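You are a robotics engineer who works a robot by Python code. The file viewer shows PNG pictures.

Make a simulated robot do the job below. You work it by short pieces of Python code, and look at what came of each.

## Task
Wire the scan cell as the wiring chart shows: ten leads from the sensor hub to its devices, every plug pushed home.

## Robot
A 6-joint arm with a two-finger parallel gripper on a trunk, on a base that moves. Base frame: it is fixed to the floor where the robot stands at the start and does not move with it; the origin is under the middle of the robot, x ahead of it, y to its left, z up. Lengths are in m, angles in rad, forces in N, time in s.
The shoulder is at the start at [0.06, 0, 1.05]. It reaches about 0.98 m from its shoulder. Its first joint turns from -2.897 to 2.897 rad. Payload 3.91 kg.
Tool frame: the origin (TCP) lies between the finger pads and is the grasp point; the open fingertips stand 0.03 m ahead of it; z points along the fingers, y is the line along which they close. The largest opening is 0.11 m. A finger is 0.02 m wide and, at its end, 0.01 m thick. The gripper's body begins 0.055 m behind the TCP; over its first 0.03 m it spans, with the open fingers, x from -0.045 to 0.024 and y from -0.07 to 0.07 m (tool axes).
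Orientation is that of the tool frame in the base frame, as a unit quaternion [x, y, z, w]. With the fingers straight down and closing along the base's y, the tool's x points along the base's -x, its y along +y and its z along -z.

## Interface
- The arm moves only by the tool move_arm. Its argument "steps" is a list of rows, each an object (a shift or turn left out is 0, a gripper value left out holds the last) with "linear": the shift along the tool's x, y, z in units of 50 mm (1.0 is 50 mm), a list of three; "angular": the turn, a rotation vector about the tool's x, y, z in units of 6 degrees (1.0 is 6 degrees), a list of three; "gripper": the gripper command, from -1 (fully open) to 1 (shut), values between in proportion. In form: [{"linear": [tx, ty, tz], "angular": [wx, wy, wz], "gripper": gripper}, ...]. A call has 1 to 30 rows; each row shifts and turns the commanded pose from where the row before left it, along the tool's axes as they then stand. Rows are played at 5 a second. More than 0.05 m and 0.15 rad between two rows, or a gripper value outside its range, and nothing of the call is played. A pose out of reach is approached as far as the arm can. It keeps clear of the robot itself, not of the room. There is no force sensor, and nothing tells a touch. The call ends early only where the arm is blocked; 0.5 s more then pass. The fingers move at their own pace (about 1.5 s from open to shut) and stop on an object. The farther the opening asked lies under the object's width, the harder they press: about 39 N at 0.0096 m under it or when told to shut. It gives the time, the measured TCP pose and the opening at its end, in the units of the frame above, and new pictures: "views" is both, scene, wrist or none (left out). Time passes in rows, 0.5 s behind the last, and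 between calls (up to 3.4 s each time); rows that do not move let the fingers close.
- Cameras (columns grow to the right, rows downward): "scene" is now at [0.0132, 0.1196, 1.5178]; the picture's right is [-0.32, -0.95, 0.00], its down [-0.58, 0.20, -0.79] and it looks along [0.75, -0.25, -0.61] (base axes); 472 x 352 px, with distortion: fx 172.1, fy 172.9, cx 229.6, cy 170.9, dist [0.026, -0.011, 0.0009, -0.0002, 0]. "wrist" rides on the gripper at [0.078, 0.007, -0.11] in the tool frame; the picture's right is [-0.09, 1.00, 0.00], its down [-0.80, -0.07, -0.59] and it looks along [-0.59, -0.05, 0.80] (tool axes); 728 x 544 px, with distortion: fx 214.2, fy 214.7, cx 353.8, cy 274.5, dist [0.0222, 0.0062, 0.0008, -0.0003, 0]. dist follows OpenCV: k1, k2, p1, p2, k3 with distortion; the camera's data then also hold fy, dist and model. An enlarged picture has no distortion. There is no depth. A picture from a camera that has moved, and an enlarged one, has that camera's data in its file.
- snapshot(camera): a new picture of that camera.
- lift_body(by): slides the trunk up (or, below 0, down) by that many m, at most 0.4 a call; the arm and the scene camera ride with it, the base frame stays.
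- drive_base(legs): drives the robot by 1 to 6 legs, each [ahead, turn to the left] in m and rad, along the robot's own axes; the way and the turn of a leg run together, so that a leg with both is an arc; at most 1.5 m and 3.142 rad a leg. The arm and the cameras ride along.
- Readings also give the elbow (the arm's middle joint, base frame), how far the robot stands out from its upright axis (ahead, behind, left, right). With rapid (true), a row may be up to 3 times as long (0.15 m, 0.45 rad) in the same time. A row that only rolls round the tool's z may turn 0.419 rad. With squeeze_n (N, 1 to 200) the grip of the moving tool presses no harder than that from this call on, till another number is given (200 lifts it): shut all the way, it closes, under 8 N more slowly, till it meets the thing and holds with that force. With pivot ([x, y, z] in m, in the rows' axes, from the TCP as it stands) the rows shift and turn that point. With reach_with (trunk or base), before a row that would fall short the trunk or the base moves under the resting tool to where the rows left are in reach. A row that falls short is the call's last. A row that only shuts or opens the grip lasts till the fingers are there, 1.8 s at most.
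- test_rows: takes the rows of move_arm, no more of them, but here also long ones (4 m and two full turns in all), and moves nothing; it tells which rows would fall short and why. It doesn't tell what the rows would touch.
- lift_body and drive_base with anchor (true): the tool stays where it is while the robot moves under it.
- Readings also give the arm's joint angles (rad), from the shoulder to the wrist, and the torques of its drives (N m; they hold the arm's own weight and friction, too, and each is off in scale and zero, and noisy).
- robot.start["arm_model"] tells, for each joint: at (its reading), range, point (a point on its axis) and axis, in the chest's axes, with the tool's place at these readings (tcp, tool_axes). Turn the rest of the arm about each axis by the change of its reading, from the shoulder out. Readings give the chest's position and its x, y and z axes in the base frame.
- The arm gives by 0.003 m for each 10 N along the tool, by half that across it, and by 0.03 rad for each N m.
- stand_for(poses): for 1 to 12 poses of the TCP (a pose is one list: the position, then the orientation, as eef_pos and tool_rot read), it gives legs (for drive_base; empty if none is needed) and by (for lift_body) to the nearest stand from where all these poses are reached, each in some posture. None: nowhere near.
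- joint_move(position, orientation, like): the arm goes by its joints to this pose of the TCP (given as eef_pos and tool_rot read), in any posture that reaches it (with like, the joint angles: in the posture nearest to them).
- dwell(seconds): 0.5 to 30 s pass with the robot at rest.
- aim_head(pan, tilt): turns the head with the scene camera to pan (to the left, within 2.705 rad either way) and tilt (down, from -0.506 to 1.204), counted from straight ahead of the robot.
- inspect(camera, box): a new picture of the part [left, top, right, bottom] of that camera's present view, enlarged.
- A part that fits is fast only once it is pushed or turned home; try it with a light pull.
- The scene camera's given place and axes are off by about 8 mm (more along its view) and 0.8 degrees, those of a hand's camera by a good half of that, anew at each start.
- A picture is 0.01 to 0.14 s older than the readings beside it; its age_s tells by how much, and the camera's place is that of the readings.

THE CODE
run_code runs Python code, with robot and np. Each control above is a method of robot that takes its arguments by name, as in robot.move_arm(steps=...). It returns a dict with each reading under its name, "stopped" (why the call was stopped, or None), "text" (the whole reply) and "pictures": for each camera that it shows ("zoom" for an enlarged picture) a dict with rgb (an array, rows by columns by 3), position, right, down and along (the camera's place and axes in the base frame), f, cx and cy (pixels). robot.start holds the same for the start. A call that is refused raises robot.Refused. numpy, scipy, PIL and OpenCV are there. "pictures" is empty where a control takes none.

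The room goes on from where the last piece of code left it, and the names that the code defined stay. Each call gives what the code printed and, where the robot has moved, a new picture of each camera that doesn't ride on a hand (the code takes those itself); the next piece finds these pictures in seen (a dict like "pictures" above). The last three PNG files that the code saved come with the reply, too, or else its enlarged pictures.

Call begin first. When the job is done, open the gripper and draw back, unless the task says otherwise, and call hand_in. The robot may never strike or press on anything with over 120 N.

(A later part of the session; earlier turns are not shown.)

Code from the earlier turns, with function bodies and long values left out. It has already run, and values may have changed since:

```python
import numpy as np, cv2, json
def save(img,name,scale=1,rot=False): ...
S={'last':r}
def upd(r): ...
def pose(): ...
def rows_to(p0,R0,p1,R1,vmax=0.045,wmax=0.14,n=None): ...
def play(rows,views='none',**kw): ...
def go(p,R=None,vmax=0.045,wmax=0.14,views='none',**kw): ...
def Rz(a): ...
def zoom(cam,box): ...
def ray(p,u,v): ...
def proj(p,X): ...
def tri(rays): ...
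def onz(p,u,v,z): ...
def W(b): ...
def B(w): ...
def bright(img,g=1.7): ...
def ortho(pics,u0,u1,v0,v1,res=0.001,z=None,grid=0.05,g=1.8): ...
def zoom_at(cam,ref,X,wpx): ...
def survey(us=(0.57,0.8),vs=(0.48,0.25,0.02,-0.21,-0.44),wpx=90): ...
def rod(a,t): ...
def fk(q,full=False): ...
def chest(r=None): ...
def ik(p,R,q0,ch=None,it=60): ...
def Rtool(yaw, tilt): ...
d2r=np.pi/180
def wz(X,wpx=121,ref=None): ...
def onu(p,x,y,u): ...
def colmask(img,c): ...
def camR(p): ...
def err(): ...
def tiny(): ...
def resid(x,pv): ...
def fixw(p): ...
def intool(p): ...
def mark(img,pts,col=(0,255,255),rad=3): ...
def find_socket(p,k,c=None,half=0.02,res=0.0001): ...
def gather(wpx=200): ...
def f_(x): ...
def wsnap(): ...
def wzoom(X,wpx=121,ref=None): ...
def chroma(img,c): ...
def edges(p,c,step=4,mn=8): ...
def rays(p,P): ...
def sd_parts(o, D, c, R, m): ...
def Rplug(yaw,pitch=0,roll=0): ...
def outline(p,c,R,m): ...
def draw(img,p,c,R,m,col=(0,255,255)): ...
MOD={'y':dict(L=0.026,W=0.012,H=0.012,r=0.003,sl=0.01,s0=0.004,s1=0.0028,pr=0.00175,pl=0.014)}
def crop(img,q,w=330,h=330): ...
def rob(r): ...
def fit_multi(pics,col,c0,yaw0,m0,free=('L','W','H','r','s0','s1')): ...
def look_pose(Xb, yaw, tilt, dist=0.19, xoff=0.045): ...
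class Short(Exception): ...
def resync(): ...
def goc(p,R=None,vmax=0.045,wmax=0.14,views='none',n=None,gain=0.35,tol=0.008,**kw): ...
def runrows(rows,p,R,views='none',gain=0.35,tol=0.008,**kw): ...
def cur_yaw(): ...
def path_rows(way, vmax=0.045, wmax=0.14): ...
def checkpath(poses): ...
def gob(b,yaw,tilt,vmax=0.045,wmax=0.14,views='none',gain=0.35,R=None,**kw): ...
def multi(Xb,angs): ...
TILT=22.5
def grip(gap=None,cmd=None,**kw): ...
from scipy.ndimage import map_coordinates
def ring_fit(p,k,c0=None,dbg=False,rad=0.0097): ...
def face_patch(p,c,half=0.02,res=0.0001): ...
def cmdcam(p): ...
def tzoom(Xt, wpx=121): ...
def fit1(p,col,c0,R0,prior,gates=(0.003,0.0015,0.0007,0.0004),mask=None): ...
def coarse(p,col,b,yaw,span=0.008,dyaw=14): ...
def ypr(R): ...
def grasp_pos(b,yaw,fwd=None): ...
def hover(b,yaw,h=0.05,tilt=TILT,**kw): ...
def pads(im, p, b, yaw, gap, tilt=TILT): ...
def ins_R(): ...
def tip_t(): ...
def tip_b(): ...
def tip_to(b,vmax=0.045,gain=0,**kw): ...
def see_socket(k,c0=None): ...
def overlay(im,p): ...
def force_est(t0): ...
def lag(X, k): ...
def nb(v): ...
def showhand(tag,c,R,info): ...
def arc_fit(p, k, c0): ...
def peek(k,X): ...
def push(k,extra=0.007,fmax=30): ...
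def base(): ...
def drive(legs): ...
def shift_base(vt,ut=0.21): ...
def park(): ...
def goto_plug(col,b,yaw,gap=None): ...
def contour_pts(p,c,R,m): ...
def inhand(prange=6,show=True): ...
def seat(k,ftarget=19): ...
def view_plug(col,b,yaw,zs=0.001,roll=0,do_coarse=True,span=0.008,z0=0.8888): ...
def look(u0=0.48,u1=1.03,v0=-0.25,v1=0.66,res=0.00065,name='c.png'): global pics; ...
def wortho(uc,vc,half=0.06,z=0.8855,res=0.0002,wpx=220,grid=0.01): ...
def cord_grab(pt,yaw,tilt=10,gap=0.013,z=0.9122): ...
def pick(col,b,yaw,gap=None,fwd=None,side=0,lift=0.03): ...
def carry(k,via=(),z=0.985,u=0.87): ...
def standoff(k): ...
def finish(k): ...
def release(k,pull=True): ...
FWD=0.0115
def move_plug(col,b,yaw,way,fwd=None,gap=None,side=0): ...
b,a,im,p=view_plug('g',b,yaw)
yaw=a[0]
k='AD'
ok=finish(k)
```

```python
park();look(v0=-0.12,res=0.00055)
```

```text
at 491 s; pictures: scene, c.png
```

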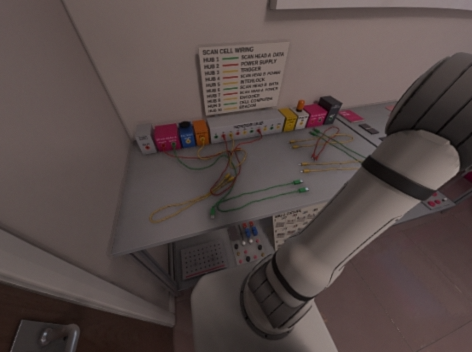

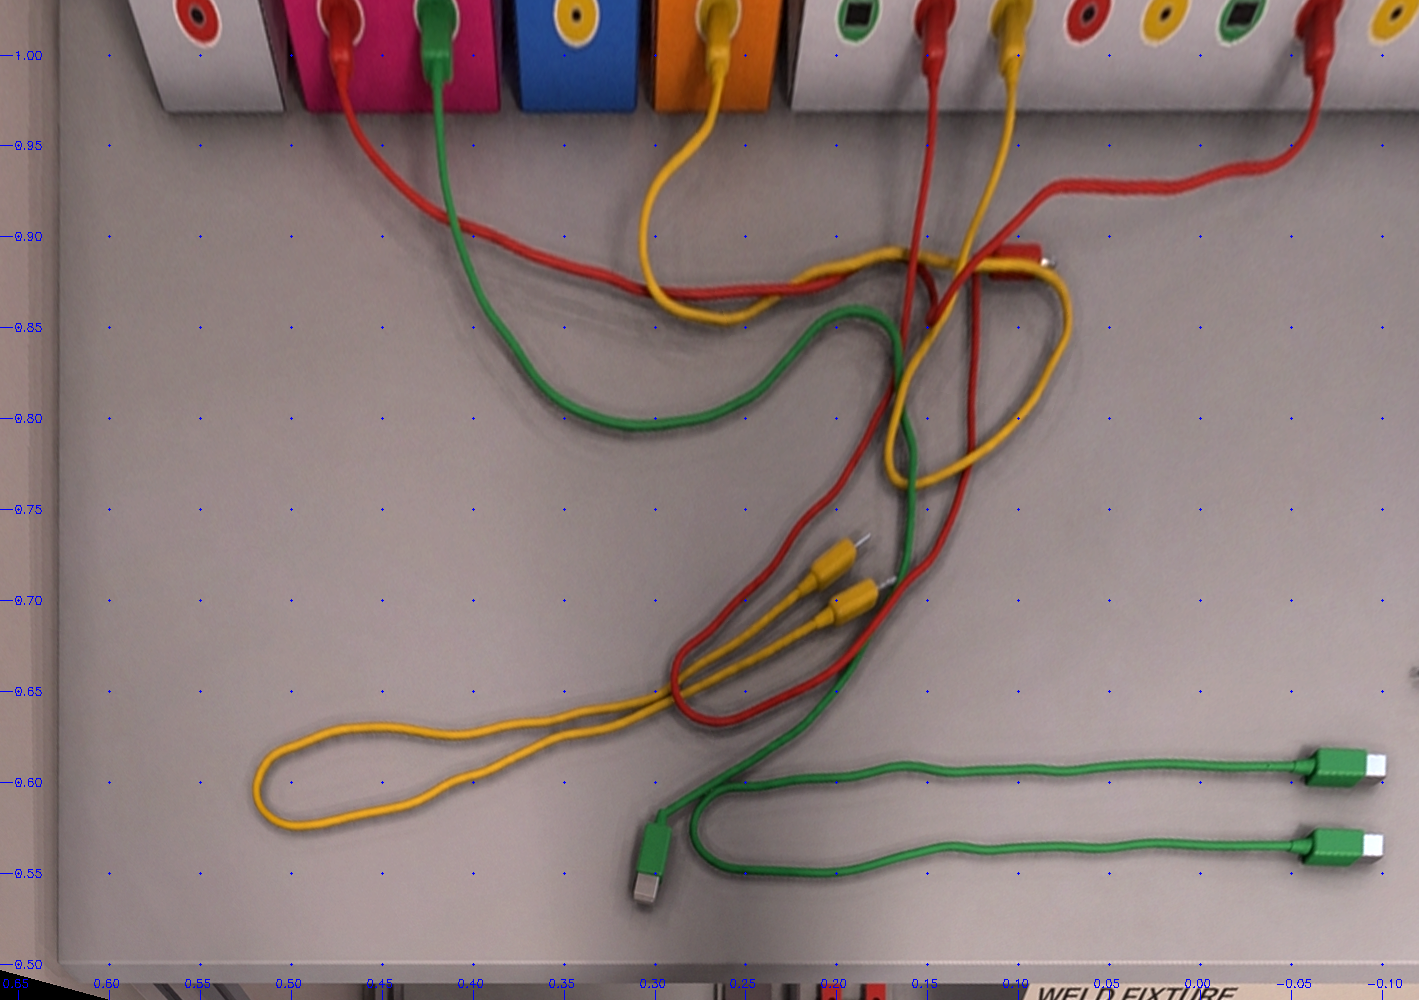

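```python
gob([0.65,0.1,1.08],-15,10);grip(gap=0.1);gob([0.75,0.135,1.0],-15,10)
save(wortho(0.75,0.14,0.055,z=0.886),'a.png')
gob([0.86,0.11,1.0],-15,15)
save(wortho(0.87,0.12,0.055,z=0.889),'b.png')
```

```text
at 497 s; pictures: scene, a.png, b.png
```

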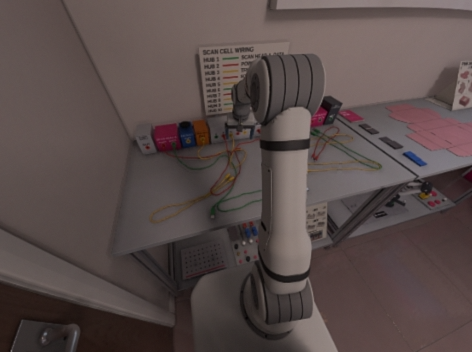

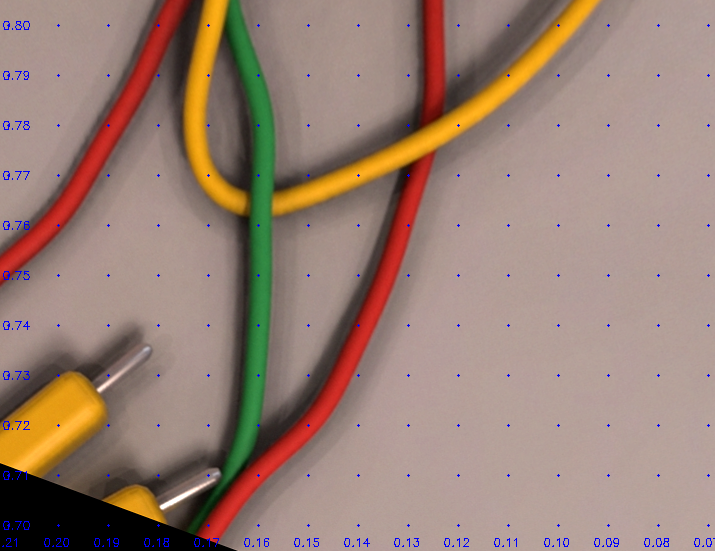

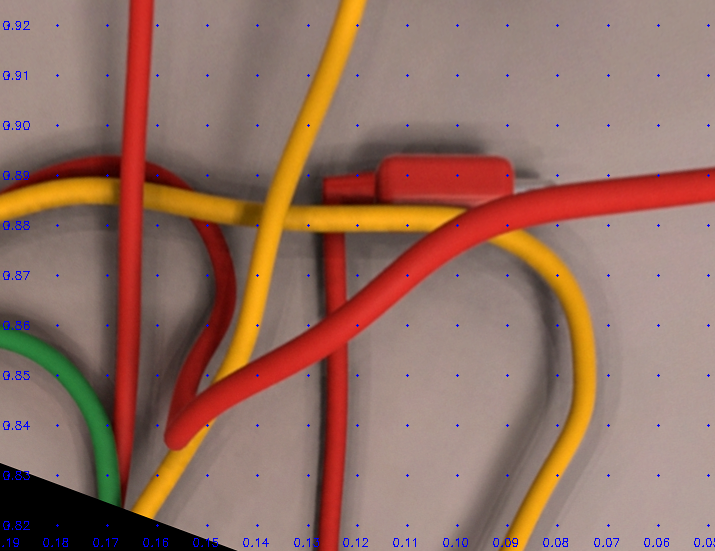

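```python
gob([0.75,0.134,1.0],-17,10)
g=cord_grab([0.750,0.134],-17)
gob(g+[0,0,0.012],-17,10,vmax=0.005,gain=0)
gob([0.68,0.115,0.93],-10,10,vmax=0.008,gain=0)
r=gob([0.615,0.10,0.94],0,10,vmax=0.008,gain=0,views='both');print(r['finger_gap'])
save(bright(r['pictures']['wrist']['rgb'],1.5)[100:400,200:560],'a.png',2,rot=True)
z=zoom_at('scene',r['pictures']['scene'],W([0.78,0.15,0.89]),120);save(bright(z['rgb'],1.8),'b.png',2)
```

```text
err [-0.7246  0.576  -1.1   ]
gap 0.0031
0.0031
at 508 s; pictures: scene, a.png, b.png
```

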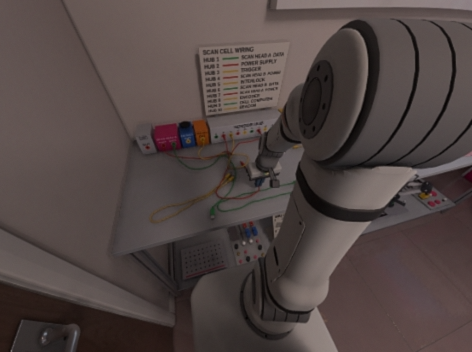

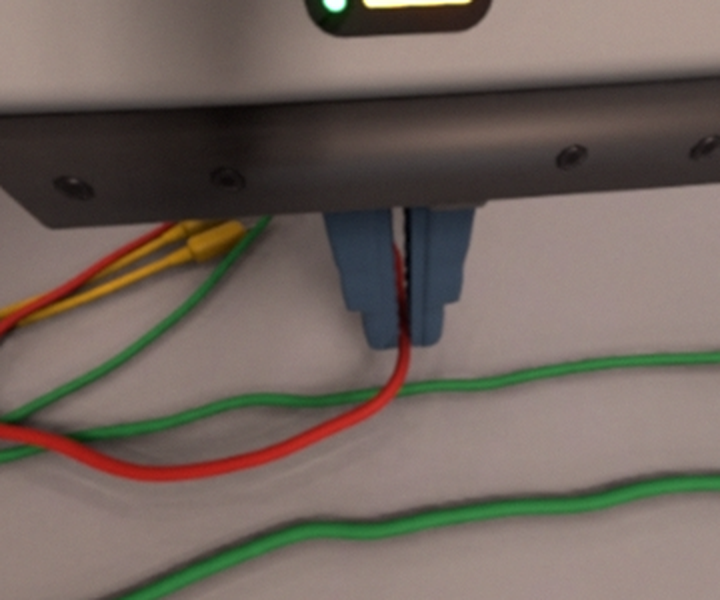

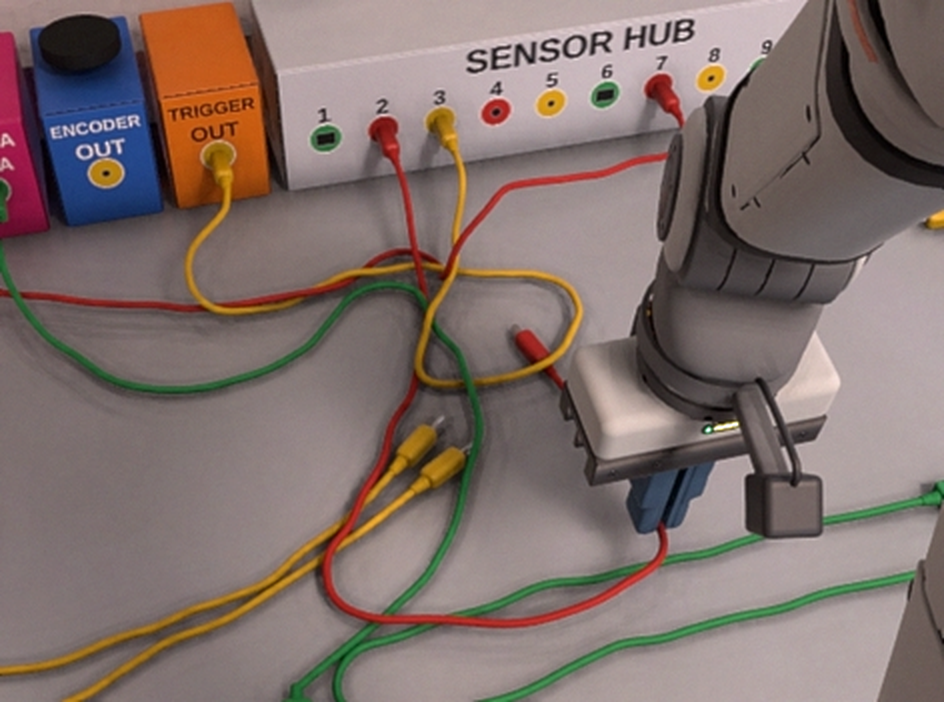

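```python
gob([0.545,0.085,0.935],0,10,vmax=0.008,gain=0)
gob([0.545,0.085,0.92],0,10,vmax=0.008,gain=0)
grip(gap=0.022);gob([0.56,0.085,0.99],0,10,vmax=0.02)
gob([0.68,0.09,1.0],0,TILT);grip(gap=0.1)
save(wortho(0.72,0.1,0.06,z=0.888),'a.png')
```

```text
at 516 s; pictures: scene, a.png
```

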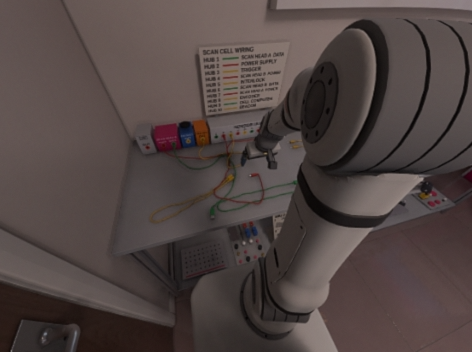

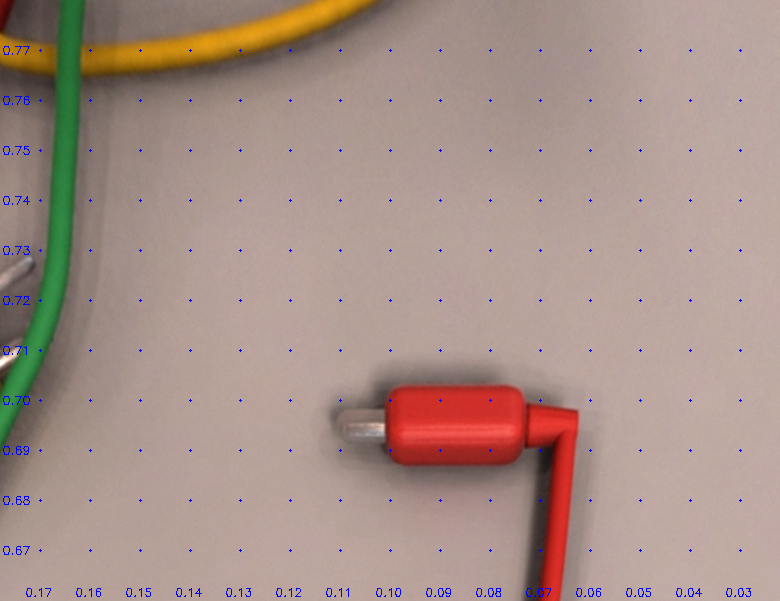

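```python
b,yaw=goto_plug('r',[0.695,0.087],90)
pick('r',b,yaw)
k='PS';carry(k,[([0.66,0.15,1.06],80),([0.66,0.33,1.06],60),([0.76,0.50,1.0],20)],z=0.98,u=0.87)
```

```text
plug r [0.6936 0.0879 0.8887] ypr [89.9  0.2 -0.2] n 253 255 med 0.021
plug r [0.6933 0.0881 0.889 ] ypr [90.1  0.1 -0.3] n 254 255 med 0.027
down: z 0.9105 err [ 1.2 -1.2  1.3] F [-2. -2. -5.]
open free front [ 27.9   0.9 -24.9] ypr [-0.   3.3  0.6] n 252 253 med 0.034
open front [ 24.7   0.9 -23. ] ypr [-0.1 -0.4 -0.2] n 197 251 med 0.110
gap 0.0107
in hand front [ 24.9   0.4 -23. ] pitch -1.1 score 0.93 moved 0.2
in hand front [ 24.8   0.5 -23.1] pitch -1.1 score 0.86 moved -0.1
PS u ring/read/eef (mm) [1.4 0.2 0.2] n 67 X-SK [ 0.78 -0.19  0.55]
at 537 s; pictures: scene, a.png, c.png
```

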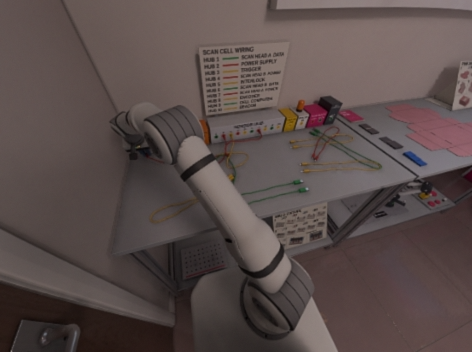

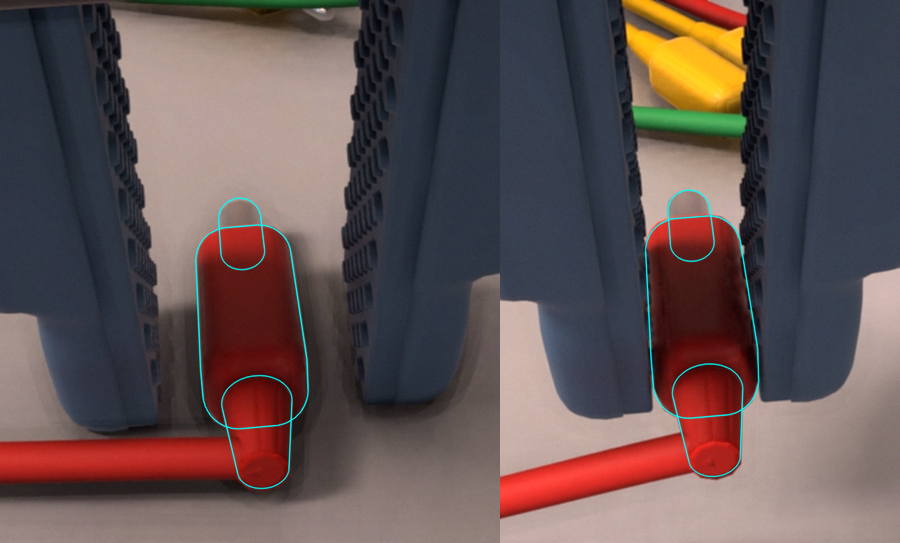

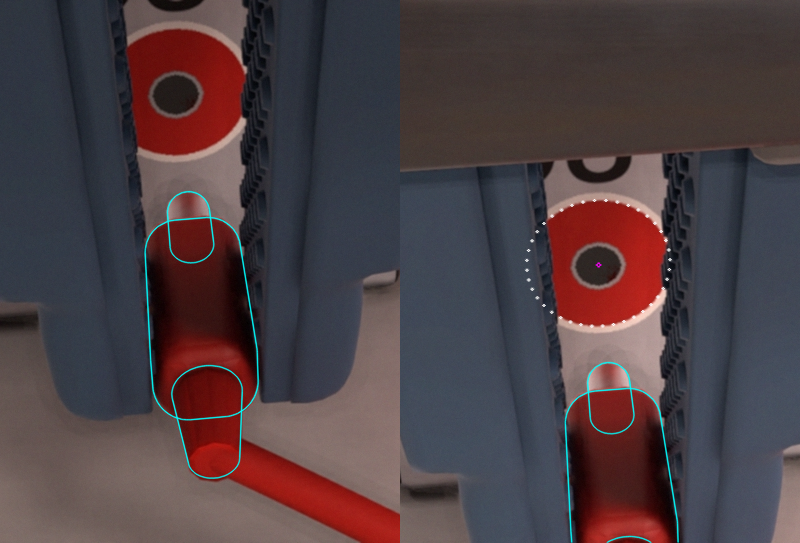

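```python
if finish(k):
    park();look(v0=-0.12,res=0.00055)
```

```text
gap 0.009 shift [0.   0.22 0.96] 44
 gap 0.004 shift [ 0.   -0.03 -0.64] 40
 gap 0.003 shift [ 0.    0.07 -0.44] 40
 d 3 err [-1.5 -0.4  1.6] F [ 4. -1. -0.] body gap 7.5 n 38
 d 7 err [-3.6  1.  -0.1] F [9. 1. 2.] body gap 4.8 n 37
 d 12 err [-4.1  0.2  1.4] F [ 9. -0.  1.] body gap 0.9 n 36
 d 15 err [-6.4  0.7  1.3] F [15. -1.  1.] body gap -0.7 n 32
 d 17 err [-8.2  0.9  1.5] F [22.  1.  1.] body gap -1.1 n 29
 pull F [-2.  1. -2.] body gap 0.4
 seated front in hand [ 26.3   0.6 -24.1] n 90 believed [ 24.8   0.5 -23.1]
at 555 s; pictures: scene, b.png, c.png
```

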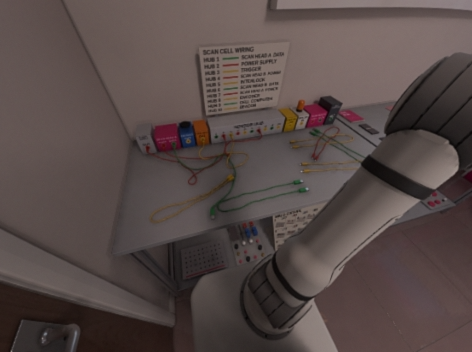

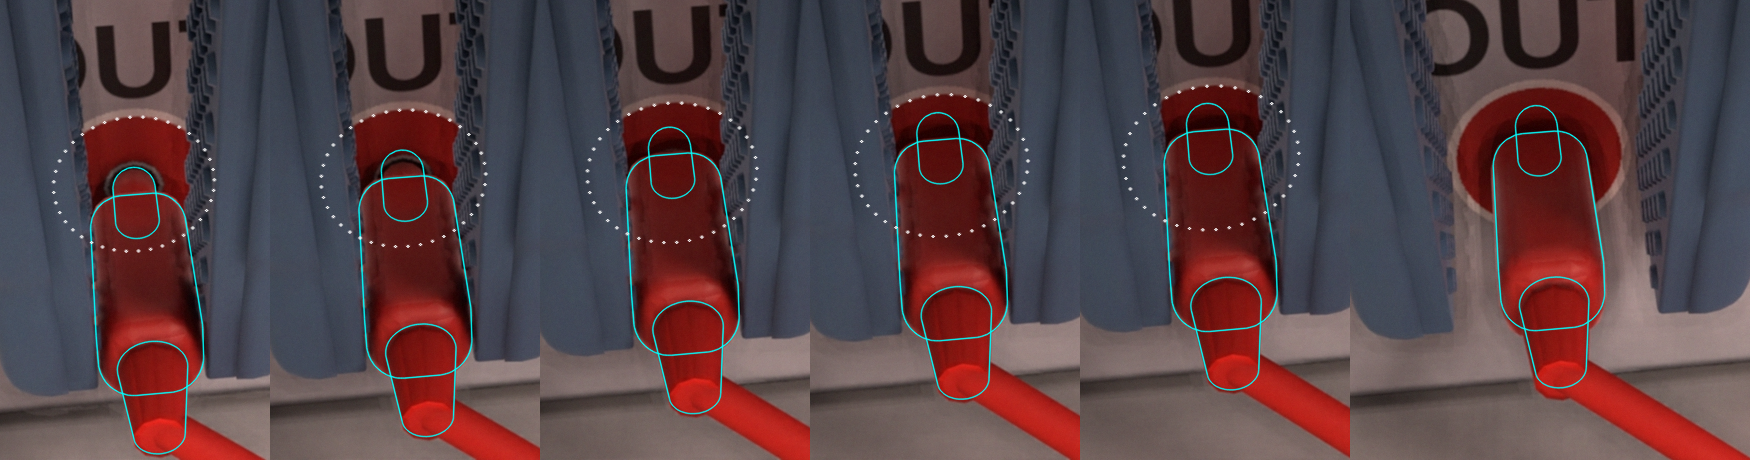

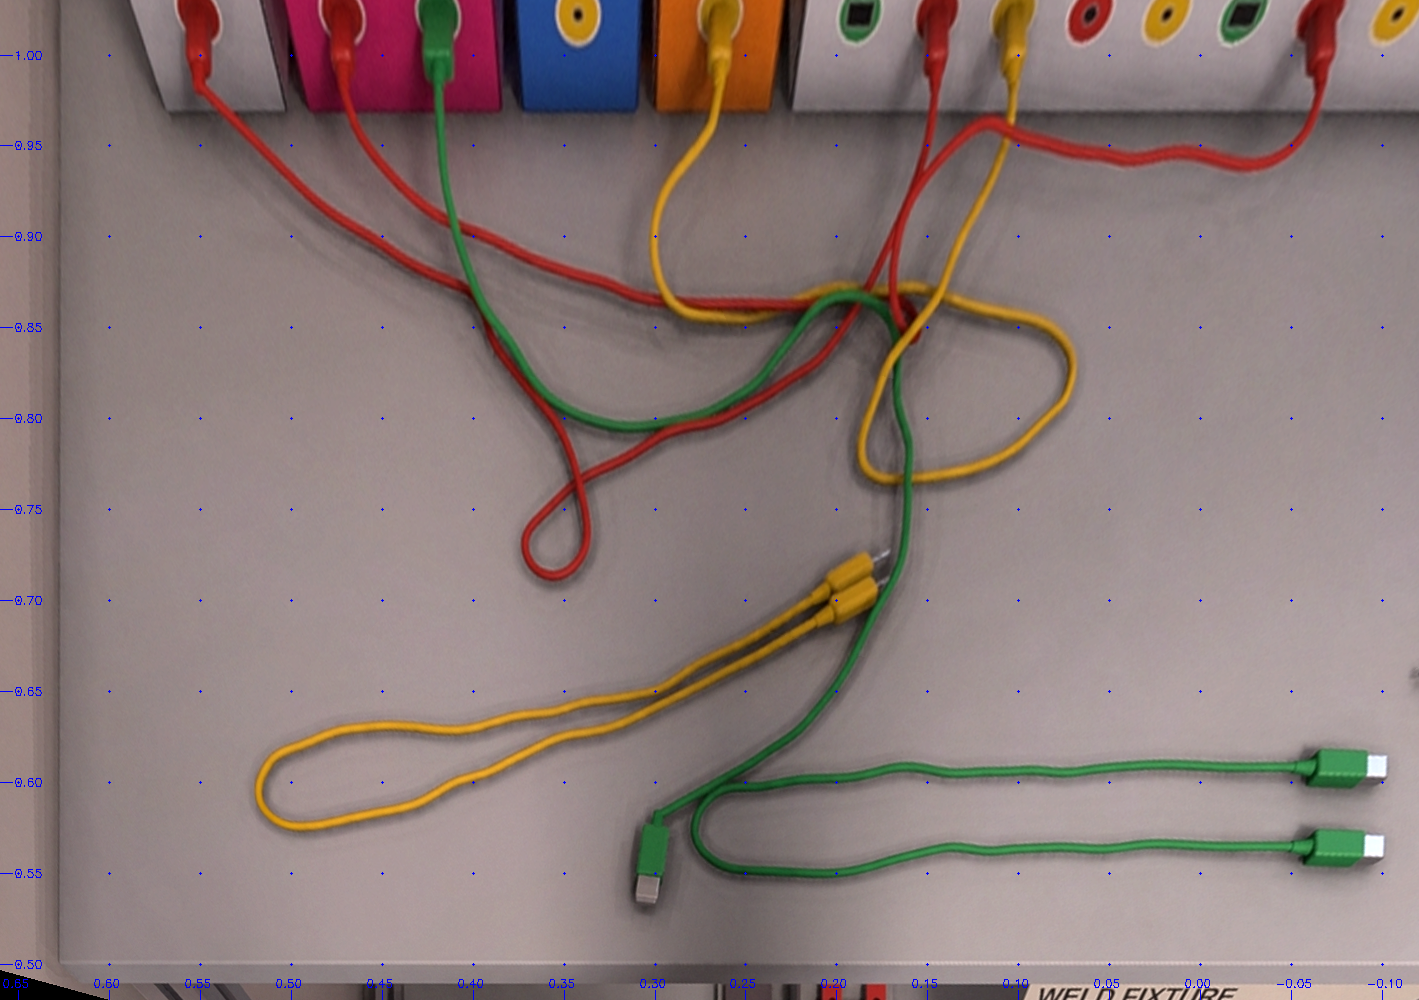

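```python
gob([0.62,0.15,1.08],30,10)
b,yaw=goto_plug('g',[0.559,0.303],172,gap=0.022)
print(S['last']['joint angles'])
```

```text
plug g [0.5602 0.3026 0.8883] ypr [172.   -1.3  -0.4] n 307 307 med 0.022
[-0.258, 0.126, 0.0, 2.185, 0.15, 1.203, -2.841]
at 563 s; pictures: scene, a.png
```

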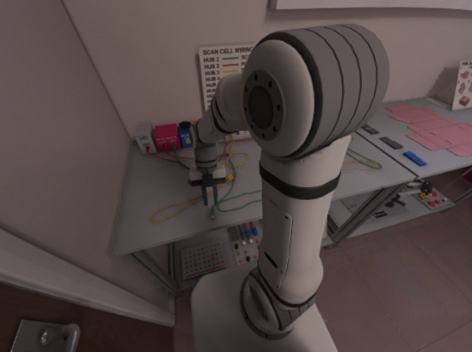

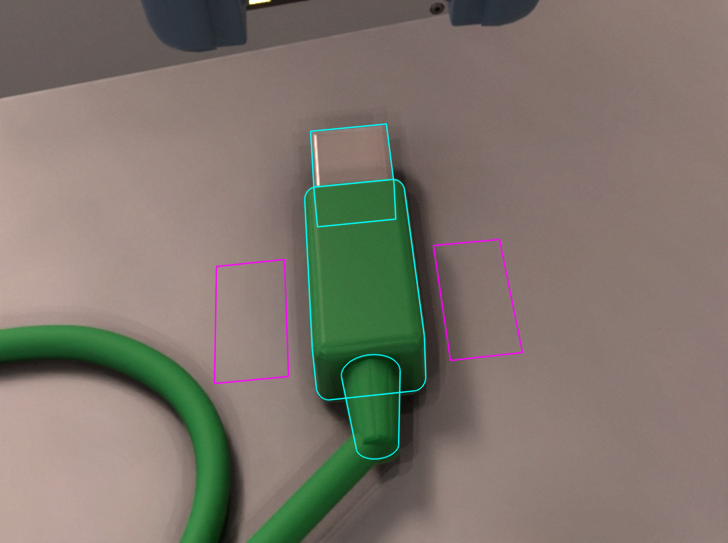

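```python
pick('g',b,yaw,gap=0.022)
k='H1';carry(k,[([0.60,0.2,0.99],110),([0.66,0.08,0.99],50),([0.78,0.12,0.99],10)],z=0.97,u=0.87)
```

```text
plug g [0.5577 0.3038 0.8875] ypr [172.1  -1.4  -0.1] n 294 298 med 0.026
down: z 0.9095 err [-0.1 -0.8  2. ] F [ 0.  0. -5.]
open free front [ 26.1   0.2 -24.6] ypr [0.3 0.9 0.3] n 274 296 med 0.044
open front [ 23.8   0.3 -23.2] ypr [ 0.2 -1.4 -0.1] n 213 278 med 0.082
gap 0.0136
in hand front [ 23.8   0.5 -22.9] pitch -0.7 score 0.88 moved 0.0
in hand front [ 23.7   0.5 -23. ] pitch -0.7 score 0.85 moved -0.1
H1 u ring/read/eef (mm) [-0.9  0.7  0.4] n 90 X-SK [-0.22  0.48  0.77]
at 579 s; pictures: scene, a.png, c.png
```

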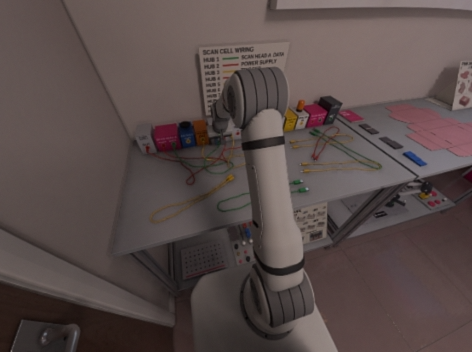

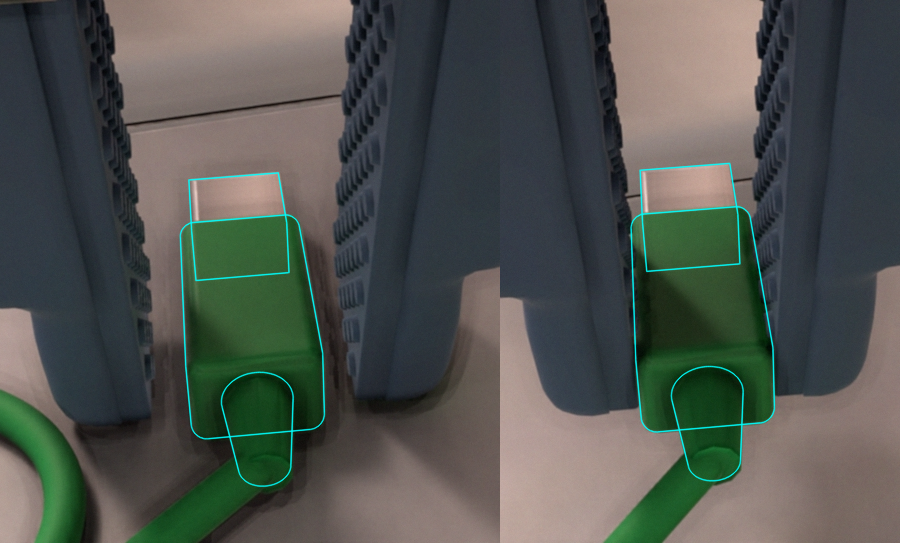

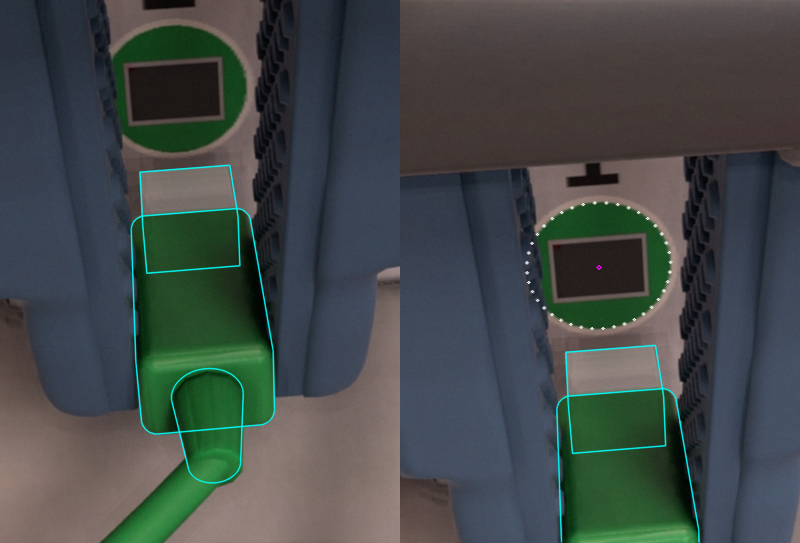

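```python
if finish(k):
    park();look(v0=-0.12,res=0.00055)
```

```text
gap 0.009 shift [ 0.   -0.81  1.08] 59
 gap 0.004 shift [ 0.   -0.68 -0.01] 56
 gap 0.003 shift [0.   0.22 0.61] 53
 d 3 err [-1.7  0.9 -1.2] F [ 2. -1.  0.] body gap 10.1 n 52
 d 7 err [-1.4  0.4 -0.4] F [ 3. -0.  3.] body gap 6.5 n 49
 d 14 err [-3.8  0.6 -1.3] F [8. 0. 1.] body gap 1.1 n 39
 d 17 err [-4.6  0.6 -2.1] F [12. -0.  1.] body gap -0.4 n 35
 d 19 err [-6.4  0.6 -1.9] F [15.  1.  1.] body gap -0.8 n 33
 d 21 err [-8.3  0.6 -1.8] F [20. -0.  2.] body gap -1.2
 pull F [-0.  0.  3.] body gap 0.2
 seated front in hand [ 21.5   1.2 -23.7] n 63 believed [ 23.7   0.5 -23. ]
at 596 s; pictures: scene, b.png, c.png
```

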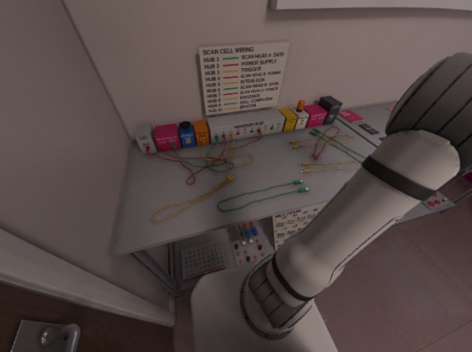

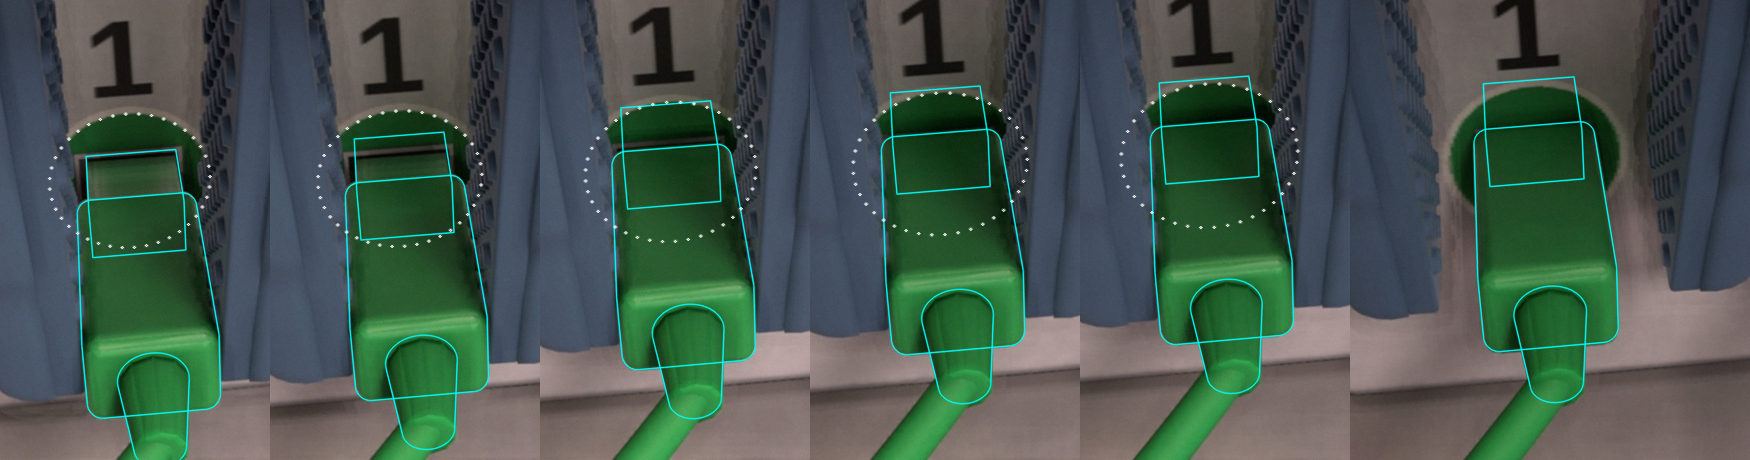

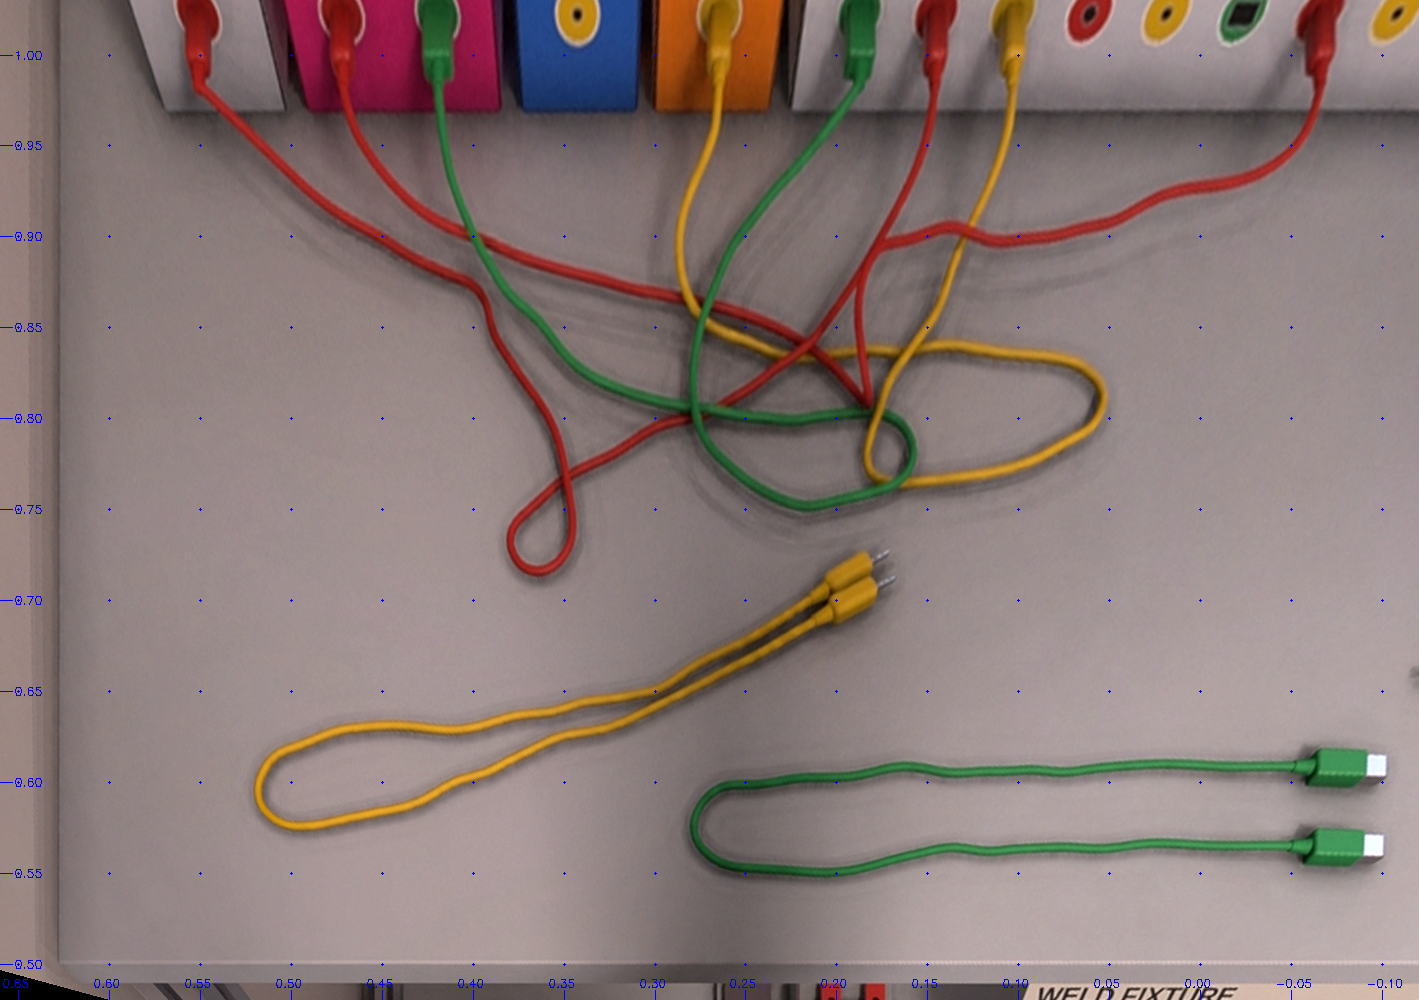

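```python
def find_cord(col,pt,yaw,z=0.885):
    # centre and heading of a cord near pt, from the wrist camera
    p=cmdcam(wzoom(W([pt[0],pt[1],z]),121));v=chroma(p['rgb'],col)
    a=np.array([np.cos(yaw*d2r),np.sin(yaw*d2r)]);n=np.array([-a[1],a[0]]);ss=np.arange(-0.012,0.0121,0.003);tt=np.arange(-0.012,0.012,0.0002);cs=[]
    for s_ in ss:
        P=np.array(pt)+s_*a+np.outer(tt,n);q=proj(p,W(np.c_[P,np.full(len(P),z)]));pr=map_coordinates(v,[q[:,1],q[:,0]],order=1)
        m_=pr>0.4*pr.max();cs.append(tt[m_].mean())
    k1,k0=np.polyfit(ss,cs,1);out=np.array(pt)+k0*n;print('cord',out,yaw+np.degrees(k1),np.std(cs-k1*ss-k0))
    return out,yaw+np.degrees(k1)
gob([0.62,0.15,1.08],-30,10);gob([0.63,0.44,0.99],-90,10);grip(gap=0.06)
pt,yw=find_cord('y',[0.629,0.435],-90)
g=cord_grab(pt,yw,gap=0.016)
gob(g+[0,0,0.004],yw,10,vmax=0.005,gain=0)
gob(g+[0.015,0.075,0.004],yw,10,vmax=0.008,gain=0)
grip(gap=0.018);gob(g+[0.015,0.075,0.09],yw,10,vmax=0.02)
b,yaw=goto_plug('y',[0.70,0.19],-63)
```

```text
cord [0.6299 0.435 ] -95.41126806512446 0.00011166528467912127
err [-0.4665 -0.1785 -0.4   ]
gap 0.0029
numpy/_core/fromnumeric.py:3860: RuntimeWarning: Mean of empty slice.
  return _methods._mean(a, axis=axis, dtype=dtype,
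numpy/_core/_methods.py:144: RuntimeWarning: invalid value encountered in scalar divide
  ret = ret.dtype.type(ret / rcount)
plug y [0.692  0.182  0.8888] ypr [-77.  -0.   0.] n 0 0 med nan
at 615 s; pictures: scene, a.png
```

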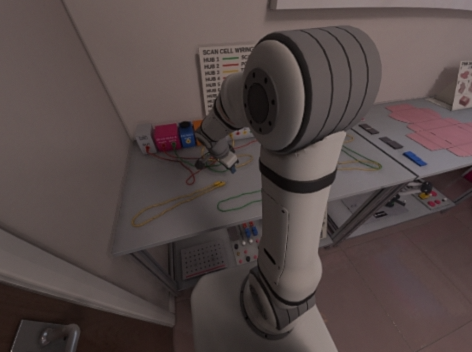

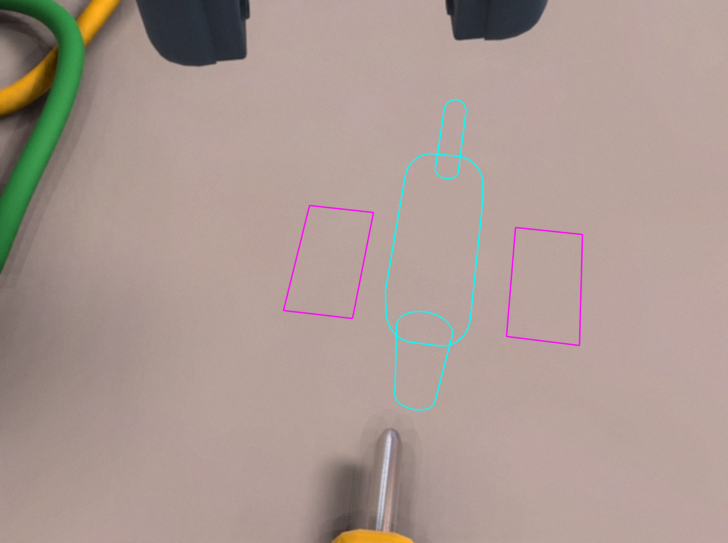

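```python
gob([0.68,0.25,1.0],-65,TILT);grip(gap=0.1)
save(wortho(0.68,0.255,0.055,z=0.888),'a.png')
```

```text
at 617 s; pictures: scene, a.png
```

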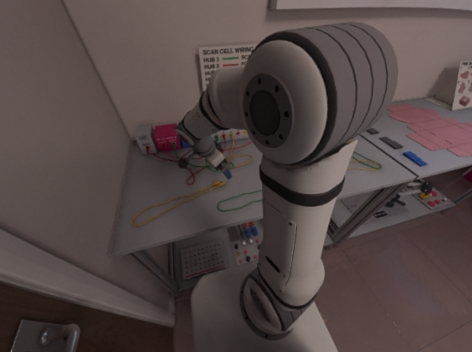

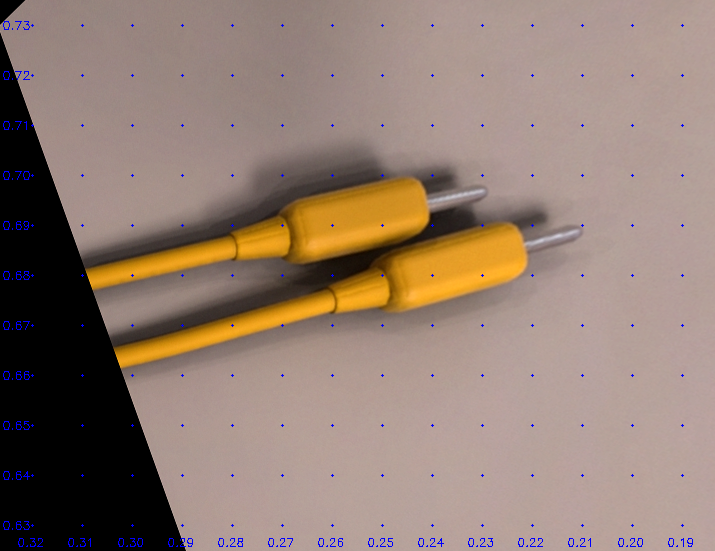

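```python
gob([0.665,0.305,0.98],-75,10)
pt,yw=find_cord('y',[0.6625,0.305],-76,z=0.887)
pf,_=find_cord('y',[0.684,0.31],-76,z=0.887)
n_=np.array([-np.sin(yw*d2r),np.cos(yw*d2r)]);print('sep',(pf-pt)@n_)
g=cord_grab(pt-0.001*n_,yw,gap=0.0095)
gob(g+[0,0,0.003],yw,10,vmax=0.005,gain=0)
gob(g+[-0.025,-0.03,0.003],yw-14,10,vmax=0.006,wmax=0.05,gain=0)
grip(gap=0.014);gob(g+[-0.025,-0.03,0.09],yw-14,10,vmax=0.02);grip(gap=0.1)
gob([0.67,0.24,1.0],-80,TILT)
save(wortho(0.66,0.235,0.06,z=0.888),'a.png')
```

```text
cord [0.6622 0.3049] -76.73211273822272 5.516529594358418e-05
cord [0.6783 0.3086] -77.90985931710273 7.37027731190092e-05
sep 0.01648520327790515
err [ 0.075   1.6069 -0.1   ]
gap 0.0031
at 630 s; pictures: scene, a.png
```

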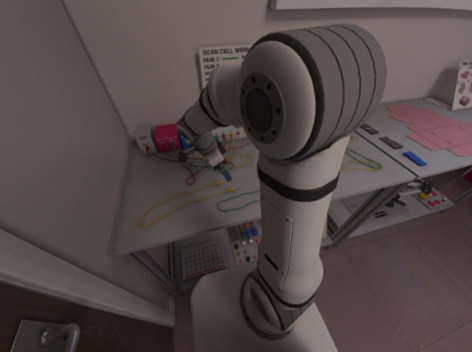

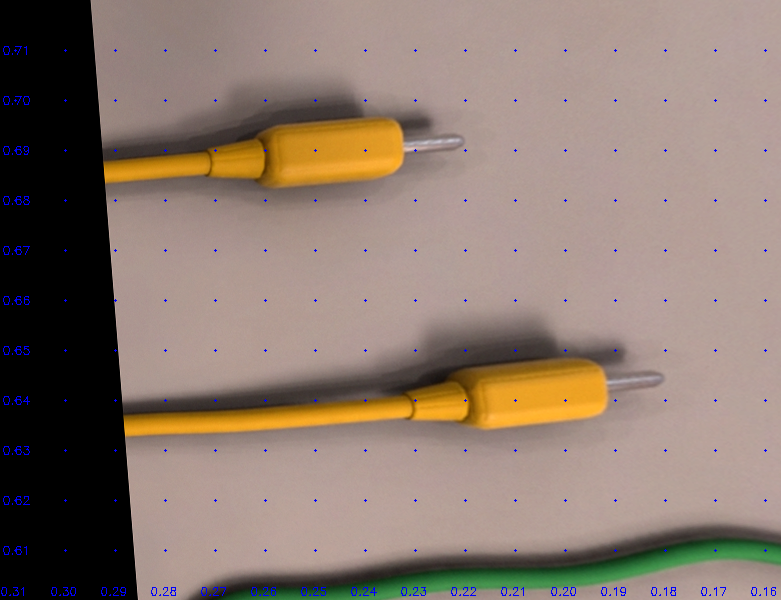

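```python
b,yaw=goto_plug('y',[0.69,0.2465],-85)
pick('y',b,yaw)
k='EN';carry(k,[([0.78,0.3,0.99],-30)],z=0.98,u=0.87)
```

```text
plug y [0.6914 0.247  0.8882] ypr [-85.3  -0.7  -0. ] n 264 265 med 0.021
plug y [0.692  0.2461 0.889 ] ypr [-85.1   0.1  -0.2] n 264 264 med 0.028
down: z 0.9105 err [ 0.6 -0.9  1.5] F [ 1.  1. -8.]
open free front [ 23.9  -0.9 -23.6] ypr [0.4 1.3 0.1] n 242 247 med 0.033
open front [ 22.7  -1.  -22.9] ypr [ 0.2 -0.1  0.5] n 236 245 med 0.049
gap 0.0106
in hand front [ 22.9   0.5 -23. ] pitch -1.4 score 0.94 moved 0.3
in hand front [ 22.9   0.5 -22.8] pitch -0.9 score 0.93 moved 0.1
EN u ring/read/eef (mm) [-0.2  0.6  0.4] n 67 X-SK [0.1  0.13 1.86]
at 644 s; pictures: scene, a.png, c.png
```

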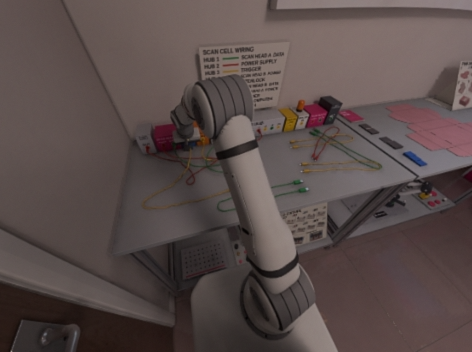

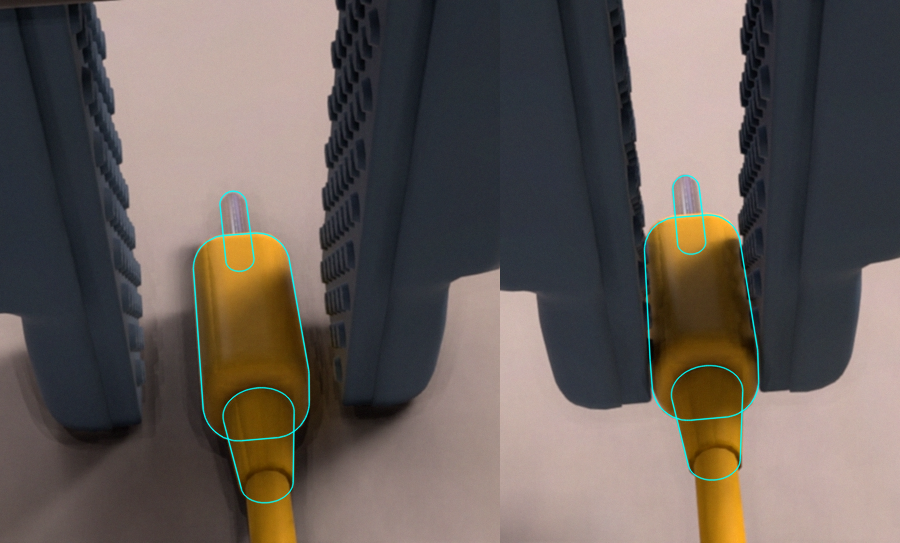

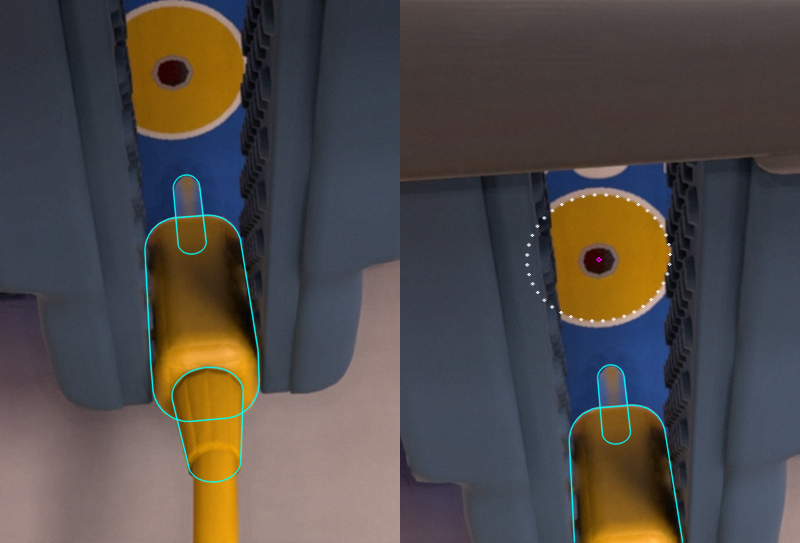

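```python
if finish(k):
    gob([0.75,0.25,1.0],-40,TILT);gob([0.66,0.22,1.0],-85,TILT);grip(gap=0.1)
    save(wortho(0.645,0.215,0.06,z=0.888),'a.png')
```

```text
gap 0.009 shift [ 0.   -0.9   0.61] 44
 gap 0.004 shift [0.   0.17 0.61] 45
 gap 0.003 shift [ 0.    0.46 -1.26] 42
 d 3 err [-1.3 -1.6 -0.3] F [ 2. -0. -1.] body gap 11.2 n 37
 d 7 err [-0.8  1.  -0.2] F [3. 1. 0.] body gap 6.7 n 38
 d 16 err [-5.1 -0.2  0.2] F [ 9. -2.  1.] body gap 0.5 n 33
 d 19 err [-5.5  0.2 -0.2] F [14. -1. -1.] body gap -1.0 n 32
 d 21 err [-7.3  0.2 -0.1] F [22. -1.  0.] body gap -1.3 n 30
 pull F [-2.  3. -1.] body gap 0.1
 seated front in hand [ 23.   -1.  -22.6] n 85 believed [ 22.9   0.5 -22.8]
at 661 s; pictures: scene, b.png, a.png
```

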